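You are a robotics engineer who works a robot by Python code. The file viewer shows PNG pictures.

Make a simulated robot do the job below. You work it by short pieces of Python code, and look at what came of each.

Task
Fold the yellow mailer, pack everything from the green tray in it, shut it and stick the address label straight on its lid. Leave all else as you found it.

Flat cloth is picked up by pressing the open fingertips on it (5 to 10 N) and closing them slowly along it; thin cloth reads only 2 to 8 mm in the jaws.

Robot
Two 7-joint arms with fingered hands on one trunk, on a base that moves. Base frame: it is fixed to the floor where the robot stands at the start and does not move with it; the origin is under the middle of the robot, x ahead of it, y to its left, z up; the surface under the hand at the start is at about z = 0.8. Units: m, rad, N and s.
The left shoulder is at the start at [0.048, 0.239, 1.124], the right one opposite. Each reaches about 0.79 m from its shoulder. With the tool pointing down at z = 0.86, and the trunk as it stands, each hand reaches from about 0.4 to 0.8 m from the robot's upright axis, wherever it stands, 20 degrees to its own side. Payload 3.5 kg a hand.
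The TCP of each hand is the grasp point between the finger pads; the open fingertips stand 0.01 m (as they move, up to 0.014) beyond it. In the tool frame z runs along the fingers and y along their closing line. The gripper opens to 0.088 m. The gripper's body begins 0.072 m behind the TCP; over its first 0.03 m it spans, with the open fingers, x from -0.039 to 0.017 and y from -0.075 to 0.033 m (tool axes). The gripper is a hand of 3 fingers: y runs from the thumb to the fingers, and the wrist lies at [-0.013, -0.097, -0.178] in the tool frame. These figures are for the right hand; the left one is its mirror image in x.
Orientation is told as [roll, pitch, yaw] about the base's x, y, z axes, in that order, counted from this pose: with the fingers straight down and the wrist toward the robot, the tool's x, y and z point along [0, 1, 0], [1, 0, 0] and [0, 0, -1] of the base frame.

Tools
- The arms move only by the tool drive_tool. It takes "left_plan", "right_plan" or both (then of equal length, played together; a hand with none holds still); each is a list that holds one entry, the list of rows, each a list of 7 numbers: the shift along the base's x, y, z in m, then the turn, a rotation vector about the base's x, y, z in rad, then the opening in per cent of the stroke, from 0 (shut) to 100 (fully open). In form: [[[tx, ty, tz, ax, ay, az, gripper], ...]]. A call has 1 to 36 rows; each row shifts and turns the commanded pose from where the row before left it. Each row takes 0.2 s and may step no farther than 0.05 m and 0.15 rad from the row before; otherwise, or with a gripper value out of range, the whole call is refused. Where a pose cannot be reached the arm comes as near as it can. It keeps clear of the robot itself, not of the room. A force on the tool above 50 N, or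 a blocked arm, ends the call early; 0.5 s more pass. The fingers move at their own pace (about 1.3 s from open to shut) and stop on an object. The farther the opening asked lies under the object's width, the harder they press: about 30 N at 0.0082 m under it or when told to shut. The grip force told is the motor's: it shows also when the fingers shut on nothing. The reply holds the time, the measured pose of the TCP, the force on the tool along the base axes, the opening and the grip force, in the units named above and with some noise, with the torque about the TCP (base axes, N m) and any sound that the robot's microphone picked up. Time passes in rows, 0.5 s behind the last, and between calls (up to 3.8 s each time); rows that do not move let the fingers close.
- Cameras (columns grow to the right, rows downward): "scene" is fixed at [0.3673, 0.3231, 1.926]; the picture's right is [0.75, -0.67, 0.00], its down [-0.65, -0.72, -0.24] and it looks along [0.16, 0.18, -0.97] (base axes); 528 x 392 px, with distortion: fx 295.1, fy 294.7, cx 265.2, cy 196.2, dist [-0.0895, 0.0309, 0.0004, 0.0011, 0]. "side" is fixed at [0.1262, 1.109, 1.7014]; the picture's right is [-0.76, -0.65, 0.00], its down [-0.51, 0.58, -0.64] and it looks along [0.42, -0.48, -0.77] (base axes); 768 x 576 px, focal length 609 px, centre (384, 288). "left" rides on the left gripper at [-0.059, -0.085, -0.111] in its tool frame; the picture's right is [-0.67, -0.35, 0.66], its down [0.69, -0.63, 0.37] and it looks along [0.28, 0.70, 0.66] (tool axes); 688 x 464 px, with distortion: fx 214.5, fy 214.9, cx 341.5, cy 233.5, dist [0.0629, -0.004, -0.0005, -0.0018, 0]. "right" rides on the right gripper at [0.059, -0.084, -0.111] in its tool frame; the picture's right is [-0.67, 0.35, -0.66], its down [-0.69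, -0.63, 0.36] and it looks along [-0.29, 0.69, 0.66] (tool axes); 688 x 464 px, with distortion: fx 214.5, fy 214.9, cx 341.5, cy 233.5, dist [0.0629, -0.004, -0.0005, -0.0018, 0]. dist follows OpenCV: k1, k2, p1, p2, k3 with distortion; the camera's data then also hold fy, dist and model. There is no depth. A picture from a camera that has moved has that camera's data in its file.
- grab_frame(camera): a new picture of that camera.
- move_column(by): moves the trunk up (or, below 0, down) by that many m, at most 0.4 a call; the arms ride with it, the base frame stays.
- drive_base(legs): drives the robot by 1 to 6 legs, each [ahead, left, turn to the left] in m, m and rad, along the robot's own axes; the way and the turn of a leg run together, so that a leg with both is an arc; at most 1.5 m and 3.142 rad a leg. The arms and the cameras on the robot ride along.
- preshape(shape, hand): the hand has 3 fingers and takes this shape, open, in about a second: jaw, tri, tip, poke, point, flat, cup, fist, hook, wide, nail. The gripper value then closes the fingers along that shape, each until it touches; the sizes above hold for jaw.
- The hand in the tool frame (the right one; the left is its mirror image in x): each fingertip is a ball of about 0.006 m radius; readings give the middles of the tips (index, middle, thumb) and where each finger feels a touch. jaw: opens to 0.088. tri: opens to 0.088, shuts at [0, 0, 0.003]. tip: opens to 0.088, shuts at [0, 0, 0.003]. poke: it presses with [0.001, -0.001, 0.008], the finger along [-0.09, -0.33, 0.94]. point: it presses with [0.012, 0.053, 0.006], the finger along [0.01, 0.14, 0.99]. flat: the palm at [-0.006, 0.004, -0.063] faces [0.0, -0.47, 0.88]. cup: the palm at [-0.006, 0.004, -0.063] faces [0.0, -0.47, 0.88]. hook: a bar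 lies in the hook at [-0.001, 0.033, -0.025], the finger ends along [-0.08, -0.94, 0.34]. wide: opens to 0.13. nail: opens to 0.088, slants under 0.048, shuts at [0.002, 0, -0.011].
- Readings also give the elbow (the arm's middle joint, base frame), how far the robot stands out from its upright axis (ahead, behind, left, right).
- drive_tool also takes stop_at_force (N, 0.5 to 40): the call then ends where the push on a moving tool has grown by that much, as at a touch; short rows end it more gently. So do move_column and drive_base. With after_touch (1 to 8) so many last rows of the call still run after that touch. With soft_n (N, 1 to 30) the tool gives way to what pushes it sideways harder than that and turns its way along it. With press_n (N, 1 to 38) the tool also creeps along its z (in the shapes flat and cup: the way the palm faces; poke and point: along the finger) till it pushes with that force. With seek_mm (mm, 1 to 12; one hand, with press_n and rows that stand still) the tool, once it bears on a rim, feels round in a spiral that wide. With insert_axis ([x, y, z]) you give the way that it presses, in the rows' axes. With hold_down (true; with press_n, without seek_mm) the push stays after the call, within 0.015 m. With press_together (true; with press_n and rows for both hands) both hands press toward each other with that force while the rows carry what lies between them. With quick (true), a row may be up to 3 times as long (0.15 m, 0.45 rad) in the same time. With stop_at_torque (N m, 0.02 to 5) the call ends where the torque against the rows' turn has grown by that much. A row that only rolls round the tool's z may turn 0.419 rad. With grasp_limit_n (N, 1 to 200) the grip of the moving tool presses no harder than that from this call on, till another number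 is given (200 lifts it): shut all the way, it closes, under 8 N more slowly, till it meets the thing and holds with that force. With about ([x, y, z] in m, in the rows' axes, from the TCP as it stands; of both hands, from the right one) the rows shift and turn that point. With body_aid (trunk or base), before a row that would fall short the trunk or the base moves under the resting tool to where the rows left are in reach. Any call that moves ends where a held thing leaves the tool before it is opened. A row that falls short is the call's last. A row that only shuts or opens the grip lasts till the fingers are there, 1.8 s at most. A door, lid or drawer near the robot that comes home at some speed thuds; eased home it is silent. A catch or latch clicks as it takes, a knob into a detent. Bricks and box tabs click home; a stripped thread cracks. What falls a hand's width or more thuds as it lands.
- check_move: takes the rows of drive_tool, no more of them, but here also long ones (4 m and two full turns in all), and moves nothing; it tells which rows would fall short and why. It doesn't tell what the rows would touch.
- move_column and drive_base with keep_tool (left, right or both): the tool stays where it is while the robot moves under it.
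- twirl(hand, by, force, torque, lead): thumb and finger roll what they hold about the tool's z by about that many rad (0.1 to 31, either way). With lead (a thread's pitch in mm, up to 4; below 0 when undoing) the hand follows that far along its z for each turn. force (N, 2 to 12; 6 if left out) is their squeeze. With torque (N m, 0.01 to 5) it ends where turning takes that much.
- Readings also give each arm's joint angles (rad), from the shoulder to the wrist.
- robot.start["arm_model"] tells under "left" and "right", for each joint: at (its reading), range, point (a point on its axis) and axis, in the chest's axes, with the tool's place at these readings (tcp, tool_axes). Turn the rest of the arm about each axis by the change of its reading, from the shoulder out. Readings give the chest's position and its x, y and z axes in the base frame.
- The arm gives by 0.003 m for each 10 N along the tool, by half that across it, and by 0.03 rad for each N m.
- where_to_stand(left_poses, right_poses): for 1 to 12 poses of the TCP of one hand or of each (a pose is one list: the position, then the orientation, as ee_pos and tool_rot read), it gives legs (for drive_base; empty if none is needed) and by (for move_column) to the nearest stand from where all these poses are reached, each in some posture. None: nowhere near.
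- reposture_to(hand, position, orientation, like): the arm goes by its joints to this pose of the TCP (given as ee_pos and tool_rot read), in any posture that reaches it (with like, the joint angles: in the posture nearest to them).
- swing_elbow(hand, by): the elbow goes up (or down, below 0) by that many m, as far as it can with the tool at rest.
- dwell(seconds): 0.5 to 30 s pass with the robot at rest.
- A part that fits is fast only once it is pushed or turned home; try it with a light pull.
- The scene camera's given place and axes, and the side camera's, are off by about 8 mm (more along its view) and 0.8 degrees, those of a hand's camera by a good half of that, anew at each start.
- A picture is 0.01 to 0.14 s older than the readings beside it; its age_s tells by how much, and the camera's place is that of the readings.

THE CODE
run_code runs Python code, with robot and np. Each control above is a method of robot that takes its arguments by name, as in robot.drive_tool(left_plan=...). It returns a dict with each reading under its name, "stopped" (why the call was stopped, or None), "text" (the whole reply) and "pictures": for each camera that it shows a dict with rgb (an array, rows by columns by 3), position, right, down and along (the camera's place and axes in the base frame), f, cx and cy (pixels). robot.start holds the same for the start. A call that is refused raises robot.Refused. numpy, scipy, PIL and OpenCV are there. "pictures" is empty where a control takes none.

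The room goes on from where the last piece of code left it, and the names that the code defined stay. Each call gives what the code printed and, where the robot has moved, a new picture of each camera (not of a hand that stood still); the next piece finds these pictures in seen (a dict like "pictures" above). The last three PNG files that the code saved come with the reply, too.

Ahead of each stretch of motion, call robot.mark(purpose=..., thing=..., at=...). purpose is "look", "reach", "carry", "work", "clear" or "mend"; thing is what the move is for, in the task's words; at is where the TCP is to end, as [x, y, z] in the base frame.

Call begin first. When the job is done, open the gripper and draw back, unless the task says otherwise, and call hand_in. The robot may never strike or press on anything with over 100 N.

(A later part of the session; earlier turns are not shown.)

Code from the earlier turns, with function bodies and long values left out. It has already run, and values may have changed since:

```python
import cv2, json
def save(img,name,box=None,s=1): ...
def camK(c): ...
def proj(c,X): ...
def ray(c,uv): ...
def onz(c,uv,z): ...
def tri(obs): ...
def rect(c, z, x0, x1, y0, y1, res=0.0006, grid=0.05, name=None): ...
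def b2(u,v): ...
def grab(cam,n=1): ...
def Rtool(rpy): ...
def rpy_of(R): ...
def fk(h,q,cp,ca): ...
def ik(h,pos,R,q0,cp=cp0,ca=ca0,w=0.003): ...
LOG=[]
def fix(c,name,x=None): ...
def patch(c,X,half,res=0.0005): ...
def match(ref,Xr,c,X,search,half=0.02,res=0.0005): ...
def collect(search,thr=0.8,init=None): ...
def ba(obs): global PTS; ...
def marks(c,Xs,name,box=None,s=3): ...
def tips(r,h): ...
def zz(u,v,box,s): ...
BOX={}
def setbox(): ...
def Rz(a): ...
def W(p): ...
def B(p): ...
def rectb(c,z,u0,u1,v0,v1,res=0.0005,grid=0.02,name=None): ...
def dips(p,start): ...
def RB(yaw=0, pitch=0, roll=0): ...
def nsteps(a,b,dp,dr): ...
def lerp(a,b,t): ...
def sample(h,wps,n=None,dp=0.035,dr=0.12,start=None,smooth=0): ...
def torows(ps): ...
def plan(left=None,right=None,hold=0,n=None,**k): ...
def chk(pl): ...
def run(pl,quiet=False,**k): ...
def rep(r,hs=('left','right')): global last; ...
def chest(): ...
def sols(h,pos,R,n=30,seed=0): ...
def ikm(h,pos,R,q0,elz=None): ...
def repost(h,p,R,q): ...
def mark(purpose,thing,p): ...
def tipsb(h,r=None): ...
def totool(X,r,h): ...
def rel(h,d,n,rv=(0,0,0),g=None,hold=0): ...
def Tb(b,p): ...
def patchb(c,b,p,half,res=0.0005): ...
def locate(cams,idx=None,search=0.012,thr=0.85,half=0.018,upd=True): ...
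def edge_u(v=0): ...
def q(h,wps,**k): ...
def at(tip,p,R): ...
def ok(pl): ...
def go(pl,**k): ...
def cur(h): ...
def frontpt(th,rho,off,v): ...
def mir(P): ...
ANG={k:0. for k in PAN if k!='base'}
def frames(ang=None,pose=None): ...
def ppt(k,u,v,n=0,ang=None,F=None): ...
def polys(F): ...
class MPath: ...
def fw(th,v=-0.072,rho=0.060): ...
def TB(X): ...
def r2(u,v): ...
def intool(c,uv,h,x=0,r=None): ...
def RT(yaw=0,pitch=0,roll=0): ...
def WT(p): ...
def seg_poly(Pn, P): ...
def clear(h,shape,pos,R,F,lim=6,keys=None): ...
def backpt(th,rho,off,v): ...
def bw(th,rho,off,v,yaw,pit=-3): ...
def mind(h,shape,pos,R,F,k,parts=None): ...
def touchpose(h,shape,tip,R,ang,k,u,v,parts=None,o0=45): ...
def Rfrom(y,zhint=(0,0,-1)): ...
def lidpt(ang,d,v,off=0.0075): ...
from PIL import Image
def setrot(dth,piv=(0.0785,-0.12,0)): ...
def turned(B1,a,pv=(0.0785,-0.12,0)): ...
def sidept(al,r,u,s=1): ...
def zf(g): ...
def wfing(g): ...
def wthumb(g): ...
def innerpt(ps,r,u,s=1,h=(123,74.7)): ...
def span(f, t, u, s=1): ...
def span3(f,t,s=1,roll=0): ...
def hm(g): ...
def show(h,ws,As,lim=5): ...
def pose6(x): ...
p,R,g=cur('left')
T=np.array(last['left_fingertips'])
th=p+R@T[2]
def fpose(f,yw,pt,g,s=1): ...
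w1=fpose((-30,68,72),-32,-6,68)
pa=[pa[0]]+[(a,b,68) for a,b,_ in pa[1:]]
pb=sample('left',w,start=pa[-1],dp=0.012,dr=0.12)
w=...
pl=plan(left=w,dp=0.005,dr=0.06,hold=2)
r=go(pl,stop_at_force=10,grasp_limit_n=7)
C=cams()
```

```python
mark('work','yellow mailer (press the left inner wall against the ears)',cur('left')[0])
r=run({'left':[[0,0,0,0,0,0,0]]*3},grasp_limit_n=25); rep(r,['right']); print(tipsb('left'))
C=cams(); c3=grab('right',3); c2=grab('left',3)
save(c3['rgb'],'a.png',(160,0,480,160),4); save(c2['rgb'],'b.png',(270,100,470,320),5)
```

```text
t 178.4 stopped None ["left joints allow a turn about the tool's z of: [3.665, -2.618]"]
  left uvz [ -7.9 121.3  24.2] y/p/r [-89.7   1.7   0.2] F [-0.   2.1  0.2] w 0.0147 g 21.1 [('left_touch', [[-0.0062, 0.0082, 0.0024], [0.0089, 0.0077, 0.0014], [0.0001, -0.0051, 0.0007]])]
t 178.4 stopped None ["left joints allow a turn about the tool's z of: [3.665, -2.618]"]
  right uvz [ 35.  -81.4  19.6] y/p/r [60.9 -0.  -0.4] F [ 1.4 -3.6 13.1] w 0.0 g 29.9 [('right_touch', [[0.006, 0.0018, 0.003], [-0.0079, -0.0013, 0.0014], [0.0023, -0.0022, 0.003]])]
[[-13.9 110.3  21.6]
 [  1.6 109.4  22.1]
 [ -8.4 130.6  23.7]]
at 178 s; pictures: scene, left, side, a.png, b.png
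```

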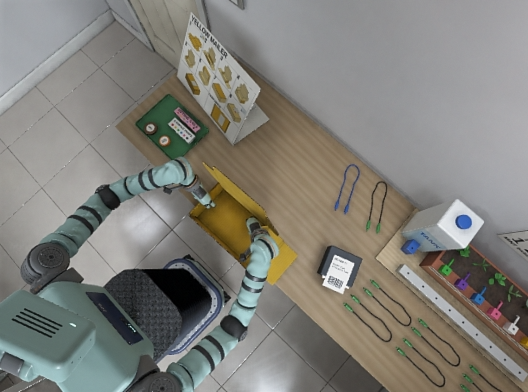

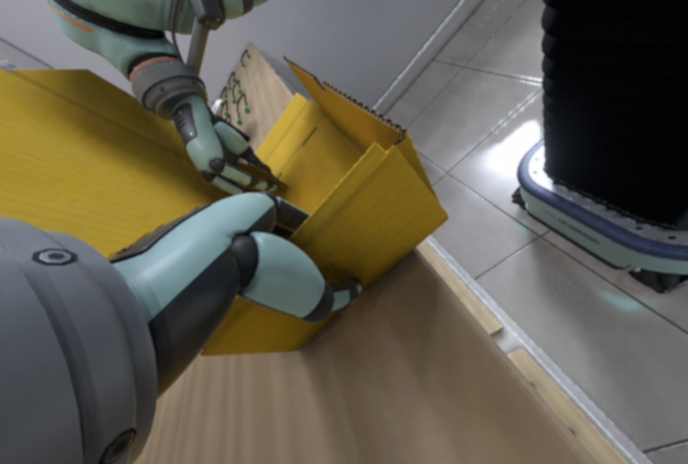

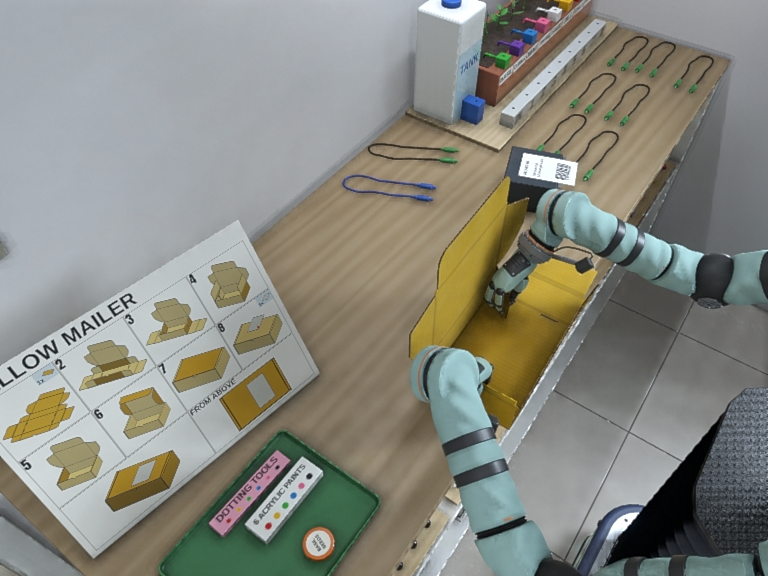

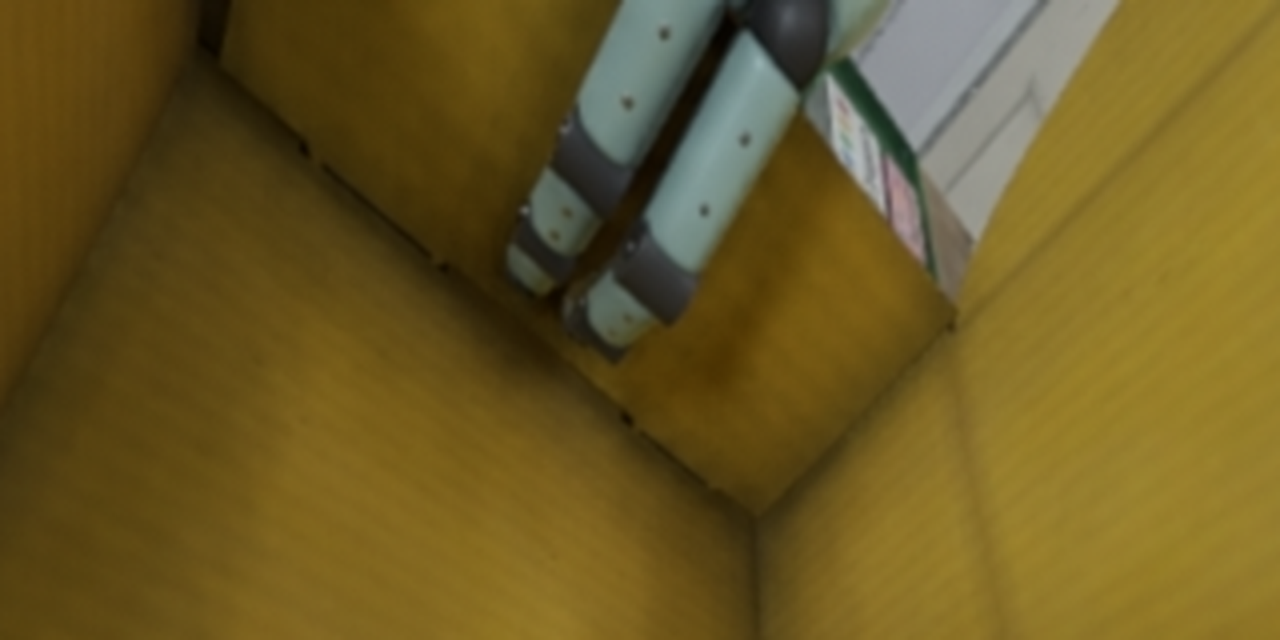

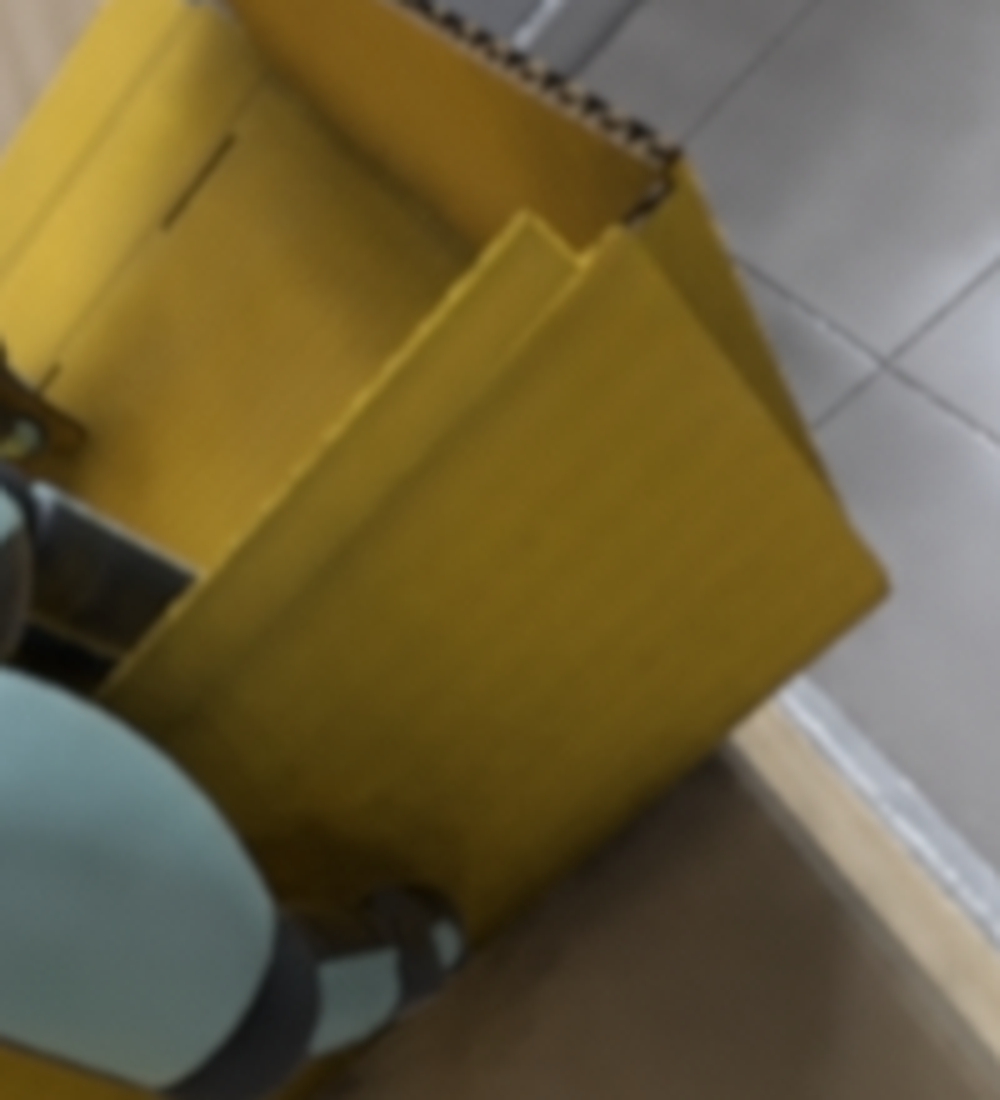

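```python
p=cur('left')[0]
mark('work','yellow mailer (press the left wall top down until the tabs click)',p-[0,0,0.014])
r=go(rel('left',(0,-0.001,-0.014),7),stop_at_force=35); rep(r,['right']); print(tipsb('left'))
c3=grab('right',3); c2=grab('left',3)
save(c3['rgb'],'a.png',(160,0,480,160),4); save(c2['rgb'],'b.png',(270,100,470,320),5)
```

```text
t 180.3 stopped None ["left joints allow a turn about the tool's z of: [3.665, -2.618]"]
  left uvz [ -7.2 120.5  21.3] y/p/r [-89.9   1.4   0.4] F [-4.4  9.9 24.3] w 0.0127 g 25.2 [('left_touch', [[-0.0015, 0.0059, 0.002], [0.01, 0.0051, 0.0005], [-0.0003, -0.0055, 0.0003]])]
t 180.3 stopped None ["left joints allow a turn about the tool's z of: [3.665, -2.618]"]
  right uvz [ 34.4 -81.5  19.4] y/p/r [60.9  0.  -0.5] F [ 5.1 -4.4 12.4] w 0.0 g 30.1 [('right_touch', [[0.0064, 0.0016, 0.0029], [-0.0081, -0.0013, 0.0019], [0.0015, -0.0022, 0.0026]])]
[[ -9.2 113.4  18.6]
 [  2.6 111.5  21.6]
 [ -7.6 128.2  20.7]]
at 180 s; pictures: scene, left, side, a.png, b.png
```

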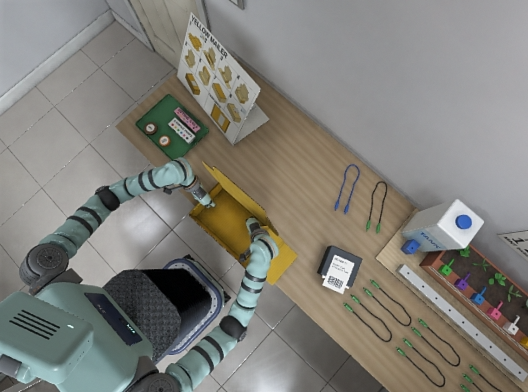

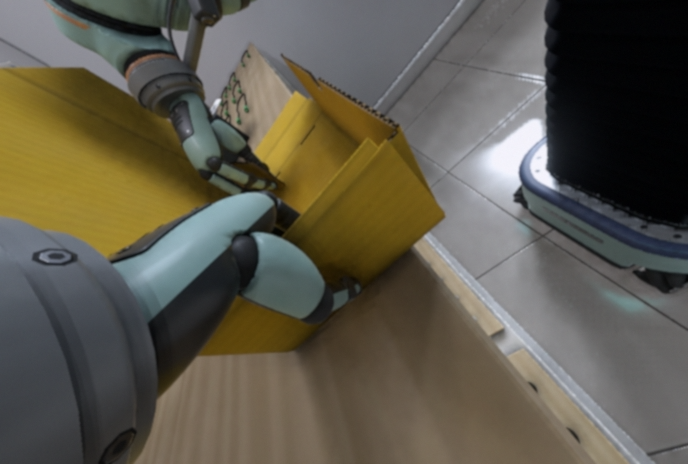

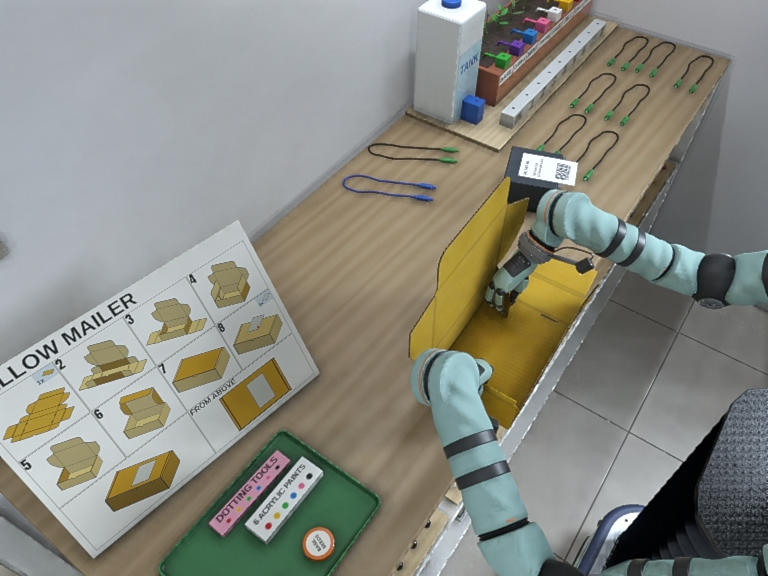

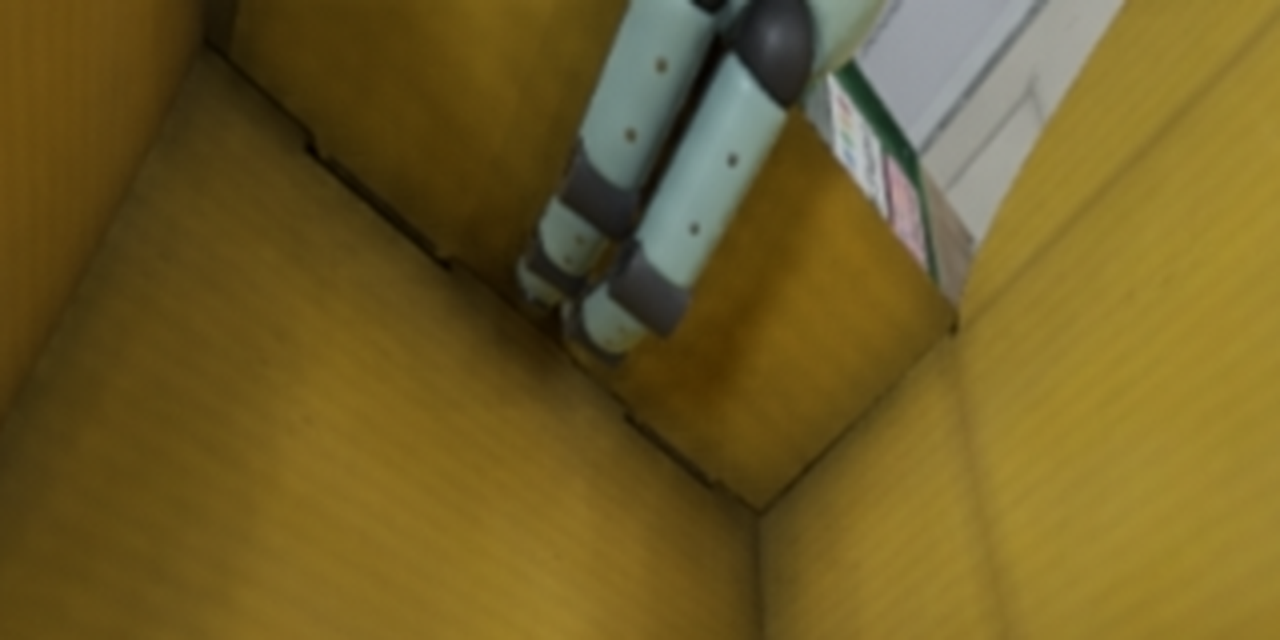

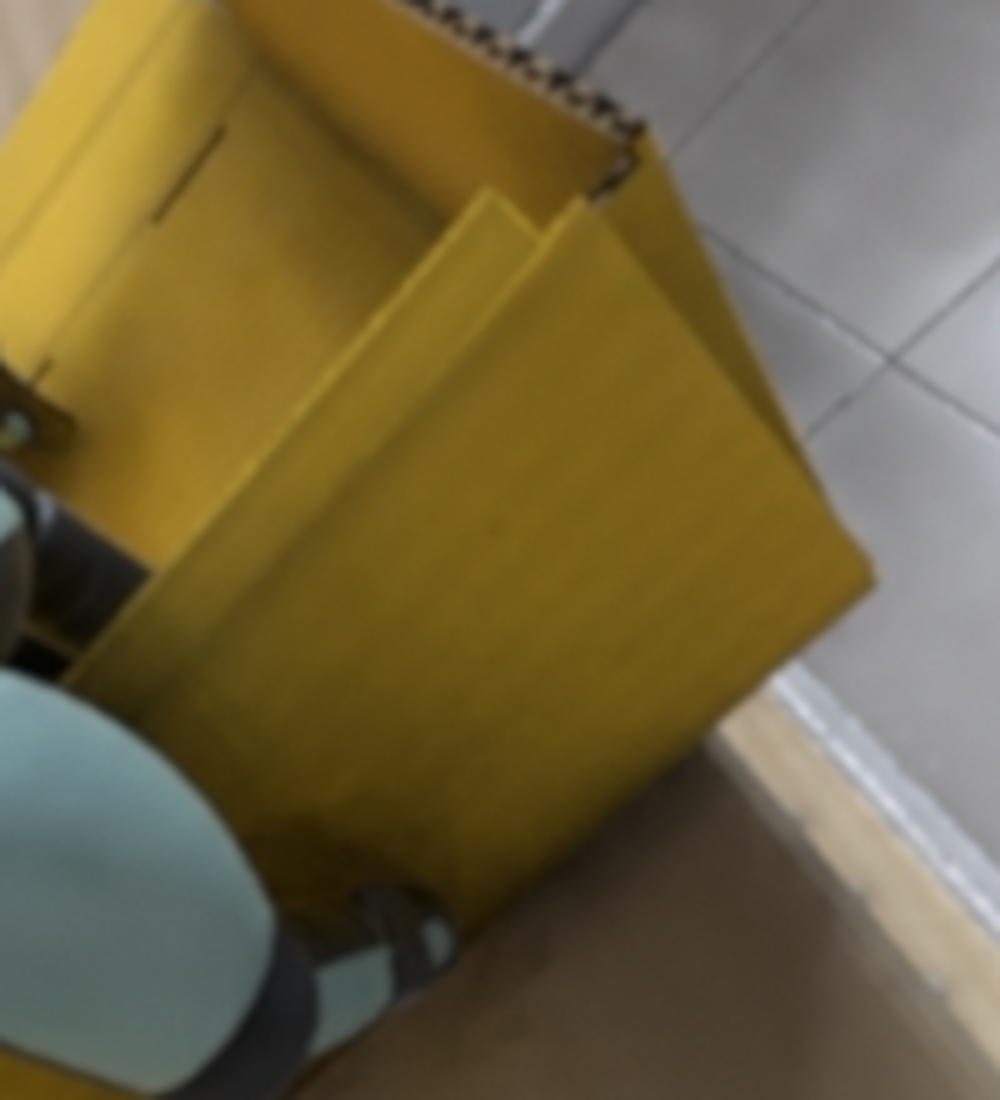

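```python
mark('work','yellow mailer (press the left wall top down until the tabs click)',cur('left')[0])
pl=rel('left',(0,0,0),16,(0,-32,0)); print(ok(pl))
r=go(rel('left',(0,0.002,0.001),8,(0,-18,0)),stop_at_force=15); rep(r,['right']); print(tipsb('left'), r['left_wrist_torque'])
c3=grab('right',3); c2=grab('left',3)
save(c3['rgb'],'a.png',(160,0,480,160),4); save(c2['rgb'],'b.png',(220,100,470,320),4)
```

```text
True
t 182.3 stopped None ["left joints allow a turn about the tool's z of: [3.84, -1.571]"]
  left uvz [-10.6 119.8  19.3] y/p/r [-89.6   1.1  18. ] F [-4.3  5.3 18.3] w 0.0122 g 25.4 [('left_touch', [[-0.0026, 0.0047, 0.0018], [0.0101, 0.0058, 0.0014], [0.0009, -0.0045, 0.0003]])]
t 182.3 stopped None ["left joints allow a turn about the tool's z of: [3.84, -1.571]"]
  right uvz [ 34.3 -81.8  19.4] y/p/r [60.9  0.  -0.5] F [ 4.  -4.2 12.2] w 0.0 g 30.1 [('right_touch', [[0.0061, 0.0015, 0.0034], [-0.0085, -0.0005, 0.0009], [0.0018, -0.0029, 0.0032]])]
[[-11.7 112.8  16.2]
 [  0.1 111.5  21.6]
 [ -9.5 128.2  19.8]] [-0.05, 0.12, 0.01]
at 182 s; pictures: scene, left, side, a.png, b.png
```

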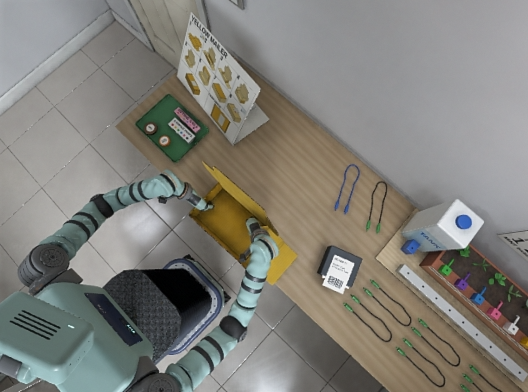

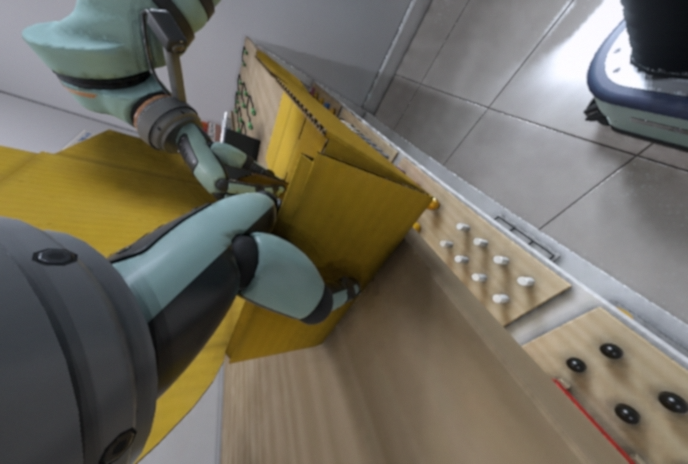

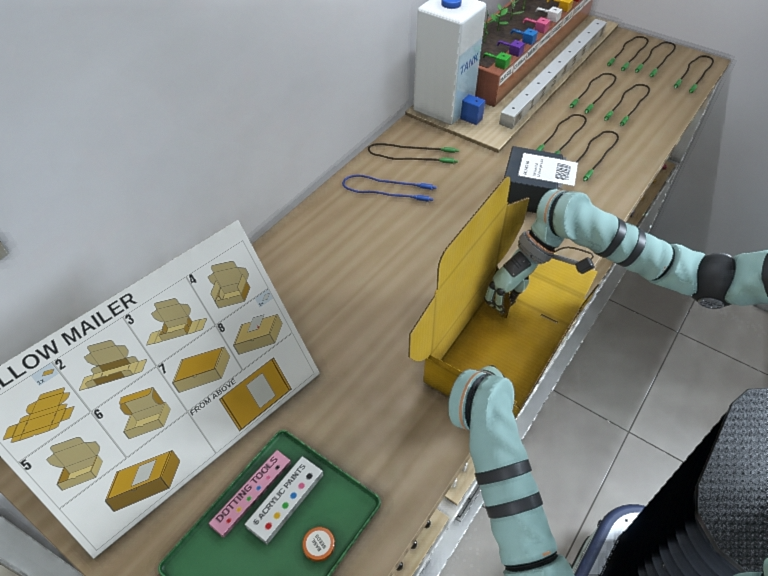

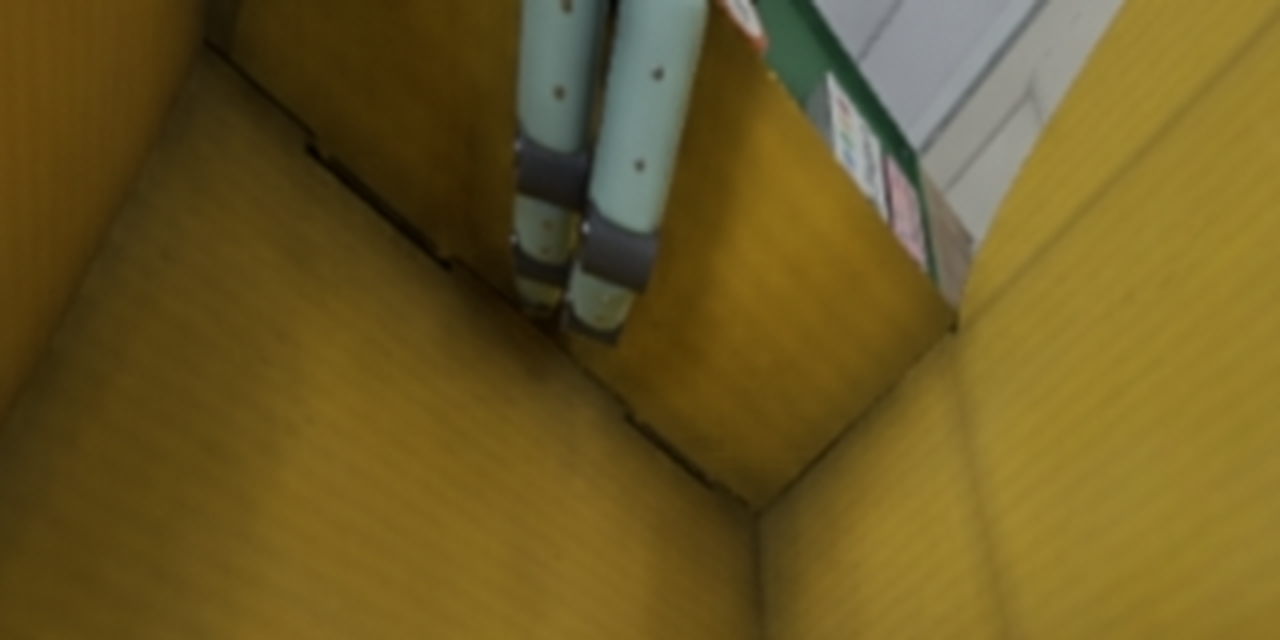

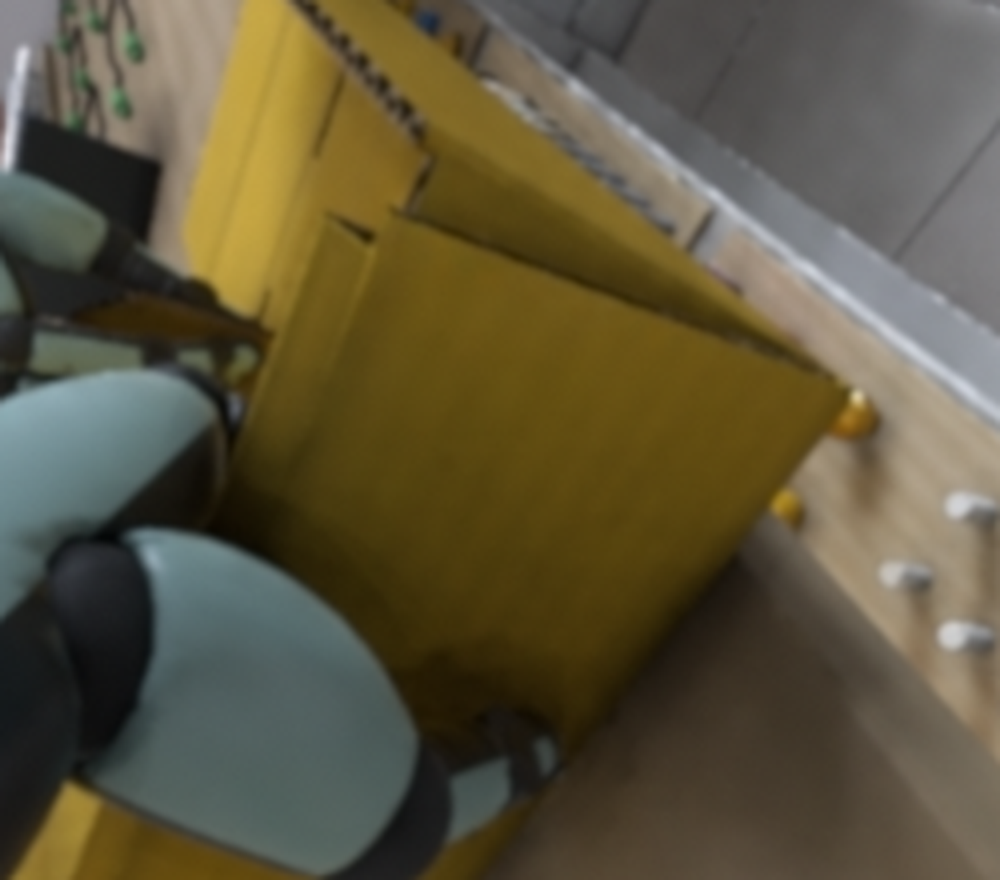

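```python
r=go(rel('left',(0,0.001,0.0),6,(0,-11,0)),stop_at_force=15); rep(r,['right']); print(tipsb('left'), r['left_wrist_torque'])
c3=grab('right',3); c2=grab('left',3)
save(c3['rgb'],'a.png',(160,0,480,160),4); save(c2['rgb'],'b.png',(220,100,470,320),4)
```

```text
t 183.9 stopped None ["left joints allow a turn about the tool's z of: [4.712, -1.222]"]
  left uvz [-10.9 119.9  19. ] y/p/r [-89.7   1.2  28.4] F [-1.2  1.2 19.8] w 0.012 g 25.1 [('left_touch', [[-0.0021, 0.0053, 0.0017], [0.0101, 0.0053, 0.0017], [0.0006, -0.0048, 0.0005]])]
t 183.9 stopped None ["left joints allow a turn about the tool's z of: [4.712, -1.222]"]
  right uvz [ 34.3 -81.9  19.3] y/p/r [60.9 -0.1 -0.4] F [ 3.  -2.8 12.4] w 0.0 g 30.2 [('right_touch', [[0.0062, 0.0024, 0.003], [-0.0081, -0.0012, 0.001], [0.0027, -0.0021, 0.0026]])]
[[-11.5 112.5  15.8]
 [ -0.7 111.6  23.1]
 [ -9.4 128.3  20.6]] [0.05, 0.78, 0.19]
at 184 s; pictures: scene, left, side, a.png, b.png
```

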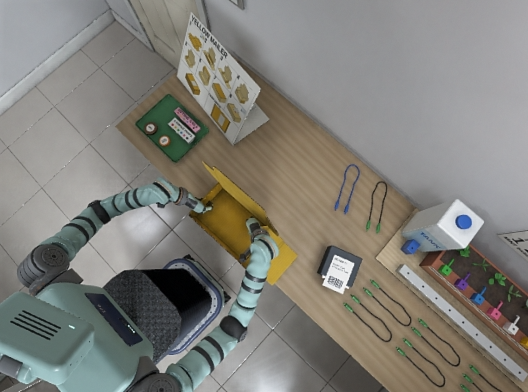

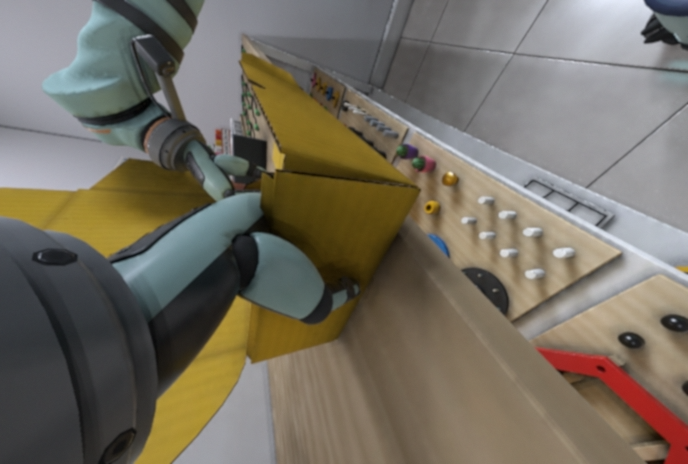

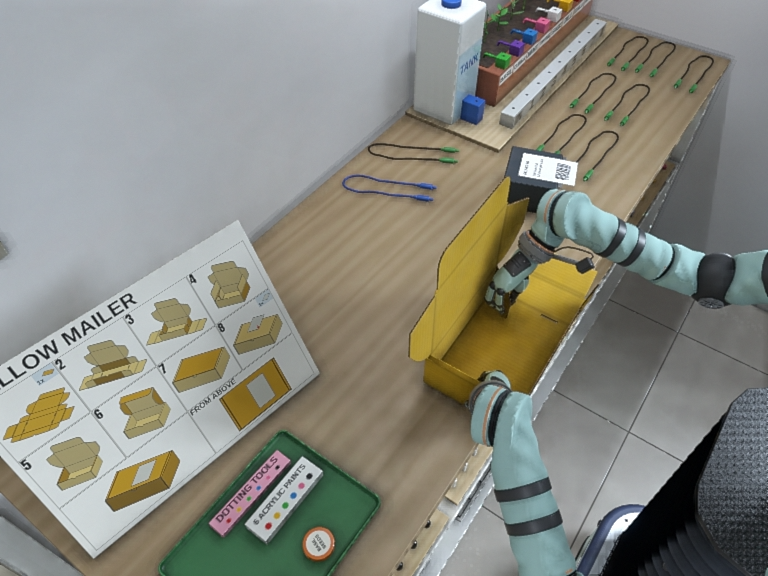

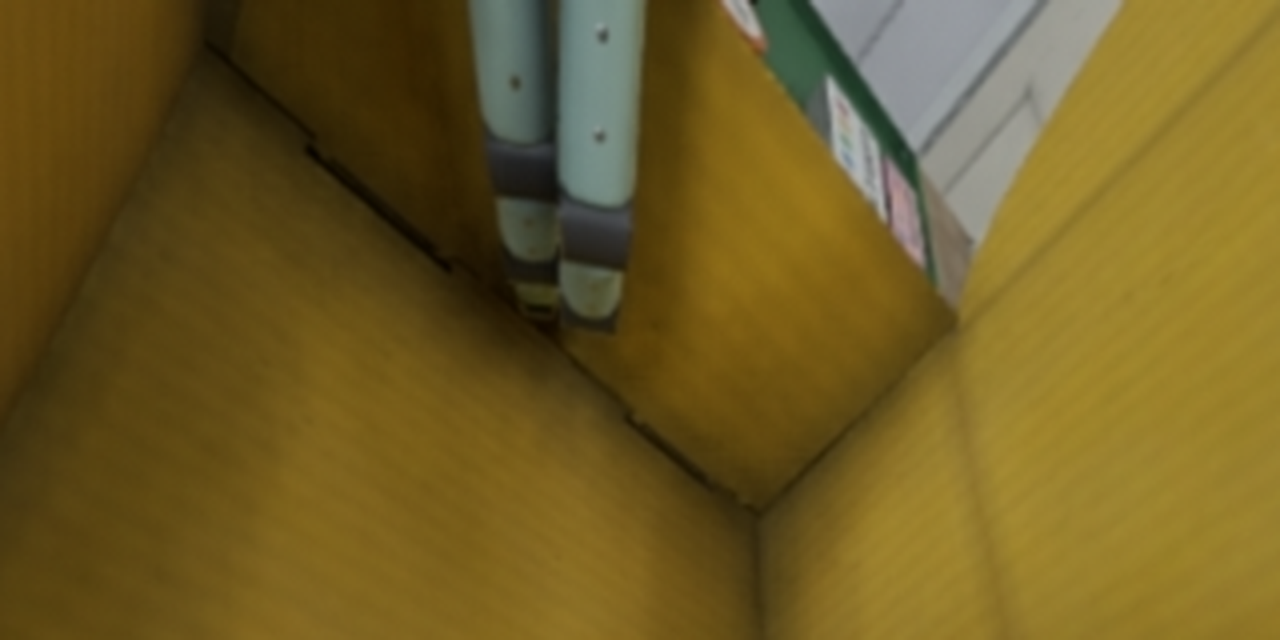

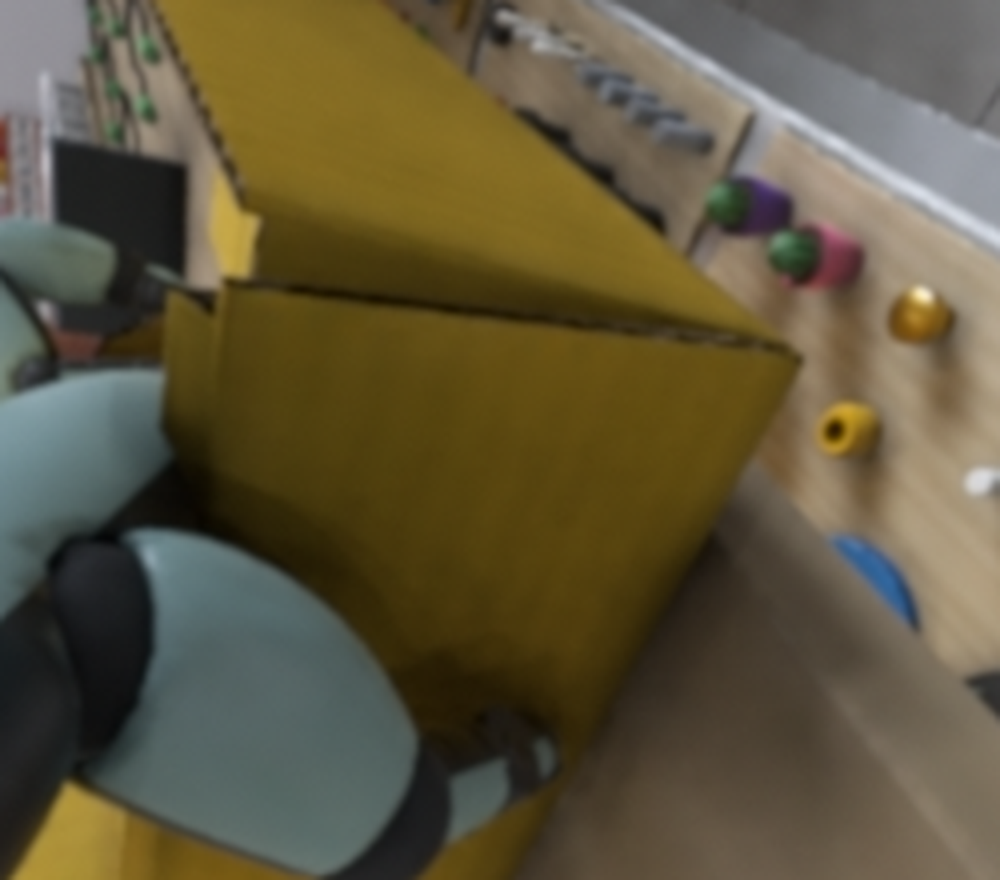

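```python
def onplane(c,px,n,d):
    o=B(c['position']); r_=np.ravel(ray(c,np.array([px],float)))@Rz(BOX['th']); t=(d-o@n)/(r_@n); return (o+t*r_)*1000
for px in ((273.25,178.25),(262,173),(276,170),(420,189.5)): print(onplane(c2,px,np.array([1,0,0]),-0.077 if px[0]<275 else -0.081).round(1))
r=go(rel('left',(0,0.0,-0.001),5,(0,-5,0),hold=1),stop_at_force=18,grasp_limit_n=11); rep(r,['right']); print(tipsb('left'), r['left_wrist_torque'])
c3=grab('right',3); c2=grab('left',3)
save(c3['rgb'],'a.png',(160,0,480,160),4); save(c2['rgb'],'b.png',(220,100,470,320),4)
```

```text
Traceback (most recent call last):
  File "code92", line 3, in <module>
    for px in ((273.25,178.25),(262,173),(276,170),(420,189.5)): print(onplane(c2,px,np.array([1,0,0]),-0.077 if px[0]<275 else -0.081).round(1))
                                                                       ~~~~~~~^^^^^^^^^^^^^^^^^^^^^^^^^^^^^^^^^^^^^^^^^^^^^^^^^^^^^^^^^
  File "code92", line 2, in onplane
    o=B(c['position']); r_=np.ravel(ray(c,np.array([px],float)))@Rz(BOX['th']); t=(d-o@n)/(r_@n); return (o+t*r_)*1000
                           ~~~~~~~~^^^^^^^^^^^^^^^^^^^^^^^^^^^^^
ValueError: setting an array element with a sequence. The requested array has an inhomogeneous shape after 1 dimensions. The detected shape was (2,) + inhomogeneous part.
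at 184 s; pictures: none, as the robot has not moved
```

```python
def onplane(c,px,n,d):
    o,r_=ray(c,np.array([px],float)); o=B(np.ravel(o)); r_=np.ravel(r_)@Rz(BOX['th']); n=np.array(n,float); t=(d-o@n)/(r_@n); return (o+t*r_)*1000
for px in ((273.25,178.25),(262,173),(276,170),(420,189.5)): print(onplane(c2,px,np.array([1,0,0]),-0.077 if px[0]<275 else -0.081).round(1))
r=go(rel('left',(0,0.0,-0.001),5,(0,-5,0),hold=1),stop_at_force=18,grasp_limit_n=11); rep(r,['right']); print(tipsb('left'), r['left_wrist_torque'])
c3=grab('right',3); c2=grab('left',3)
save(c3['rgb'],'a.png',(160,0,480,160),4); save(c2['rgb'],'b.png',(220,100,470,320),4)
```

```text
[-77.  125.9  77.1]
[-77.  122.8  80.5]
[-81.  127.6  76.8]
[-81.  130.4  10. ]
t 185.2 stopped None ["left joints allow a turn about the tool's z of: [4.887, -1.047]"]
  left uvz [ -9.4 120.7  21.1] y/p/r [-89.4   1.8  32. ] F [ 3.  -1.7 27.8] w 0.012 g 11.5 [('left_touch', [[-0.0051, 0.0041, 0.0018], None, [0.0002, -0.0053, 0.0012]])]
t 185.2 stopped None ["left joints allow a turn about the tool's z of: [4.887, -1.047]"]
  right uvz [ 34.4 -81.8  20.7] y/p/r [60.9 -0.1 -0.4] F [ 1.8 -2.6 11.3] w 0.0 g 29.5 [('right_touch', [[0.0053, 0.004, 0.0029], [-0.0091, -0.0012, 0.0012], [0.0024, -0.0008, 0.0029]])]
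[[-12.3 113.1  15.9]
 [ -0.2 111.5  23.1]
 [ -9.  131.   20.6]] [0.09, 1.45, 0.29]
at 185 s; pictures: scene, left, side, a.png, b.png
```

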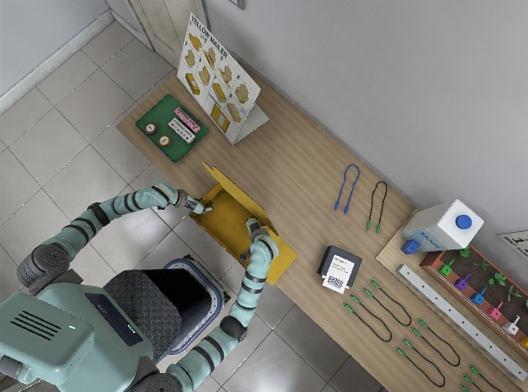

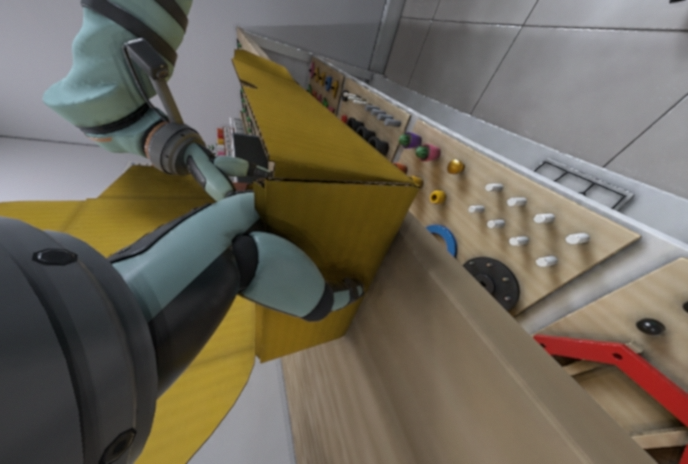

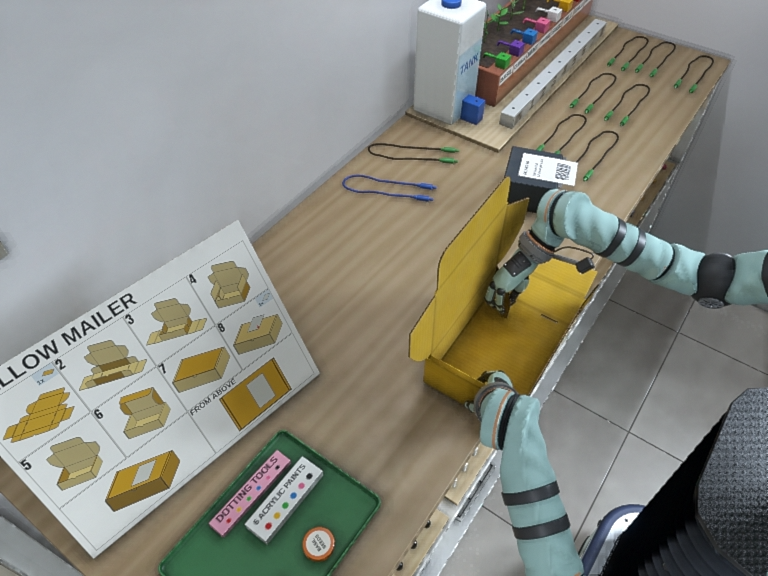

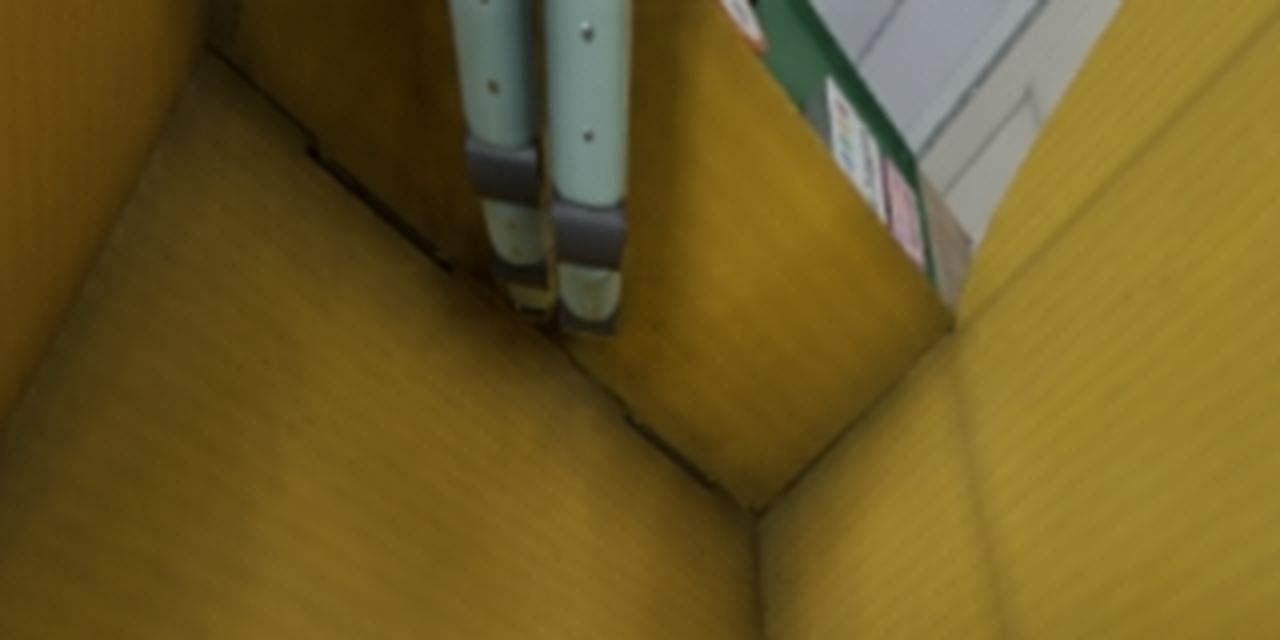

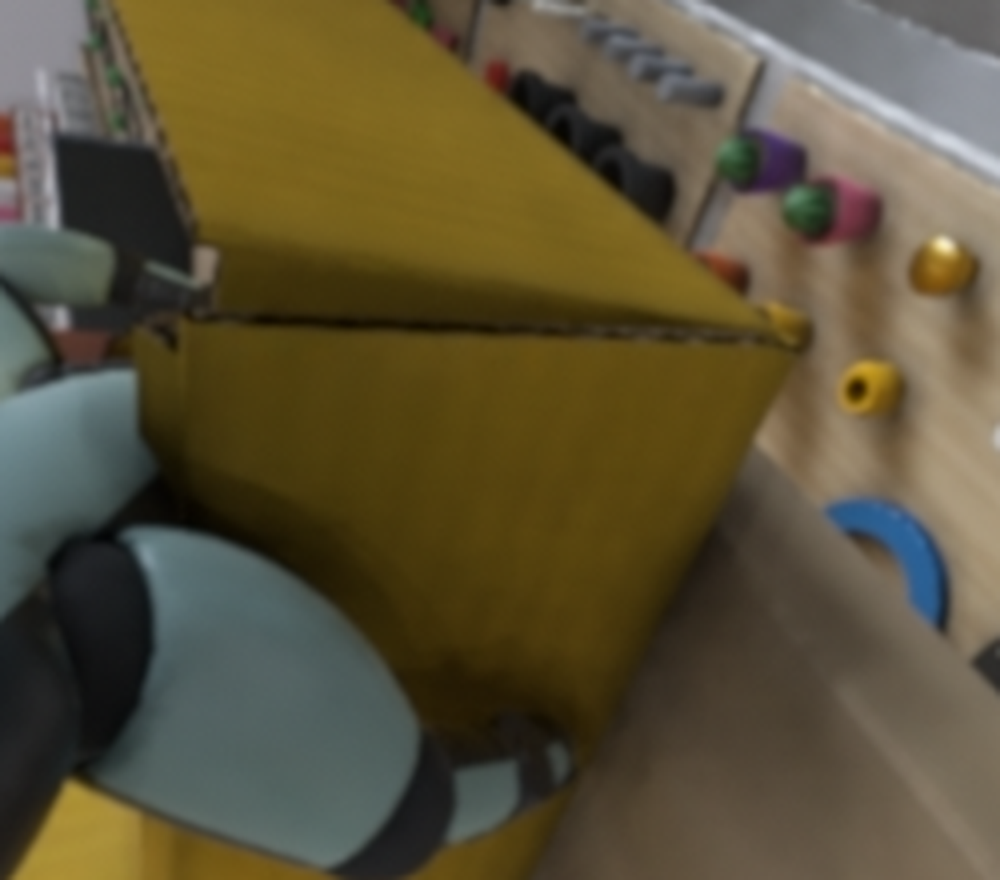

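```python
for L in LOG[-8:]: print(L['time_s'],[l for l in L['text'].split('\n') if any(k in l.lower() for k in ('sound','click','heard','micro'))])
c3=grab('right',8)
ANG.update(sL=45,iL=135,front=83)
C=cams(); fit(C,['front','back','lid','oL'],rads=(0.004,0.003,0.002))
im=c3['rgb'][20:150,190:420].astype(np.float32); im=np.clip((im-10)*2.0,0,255).astype(np.uint8)
im=cv2.resize(im,None,fx=6,fy=6,interpolation=cv2.INTER_CUBIC); im2=im.copy()
def dots(im,c,P,x0,y0,s,col):
    for p in proj(c,W(np.array(P))): cv2.circle(im,(int((p[0]-x0+0.5)*s),int((p[1]-y0+0.5)*s)),1,col,-1)
for v in (115,119): dots(im2,c3,[[u/1000,v/1000,0.003] for u in list(range(-58,-25,2))+list(range(26,59,2))],190,20,6,(255,0,0))
dots(im2,c3,[[u/1000,0.117,0.0808] for u in range(-70,77,3)],190,20,6,(0,0,255))
dots(im2,c3,[[u/1000,0.115,0.076] for u in range(-70,77,3)],190,20,6,(0,255,0))
Image.fromarray(im).save('a.png'); Image.fromarray(im2).save('b.png')
save(grab('side',4)['rgb'],'c.png',(400,320,530,420),9)
```

```text
180.3 []
180.3 []
182.3 []
182.3 []
183.9 []
183.9 []
185.2 []
185.2 []
fit n [448, 516, 232, 207] med 0.72 x=368.3(-0.2,±0.1) y=530.4(+0.5,±0.1) th=7.2(-0.1,±0.0) front=83.6(+0.6,±0.2) back=92.4(+0.4,±0.1) lid=-3.7(-0.8,±0.2) oL=90.0(-0.2,±0.2)
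at 185 s; pictures: a.png, b.png, c.png
```

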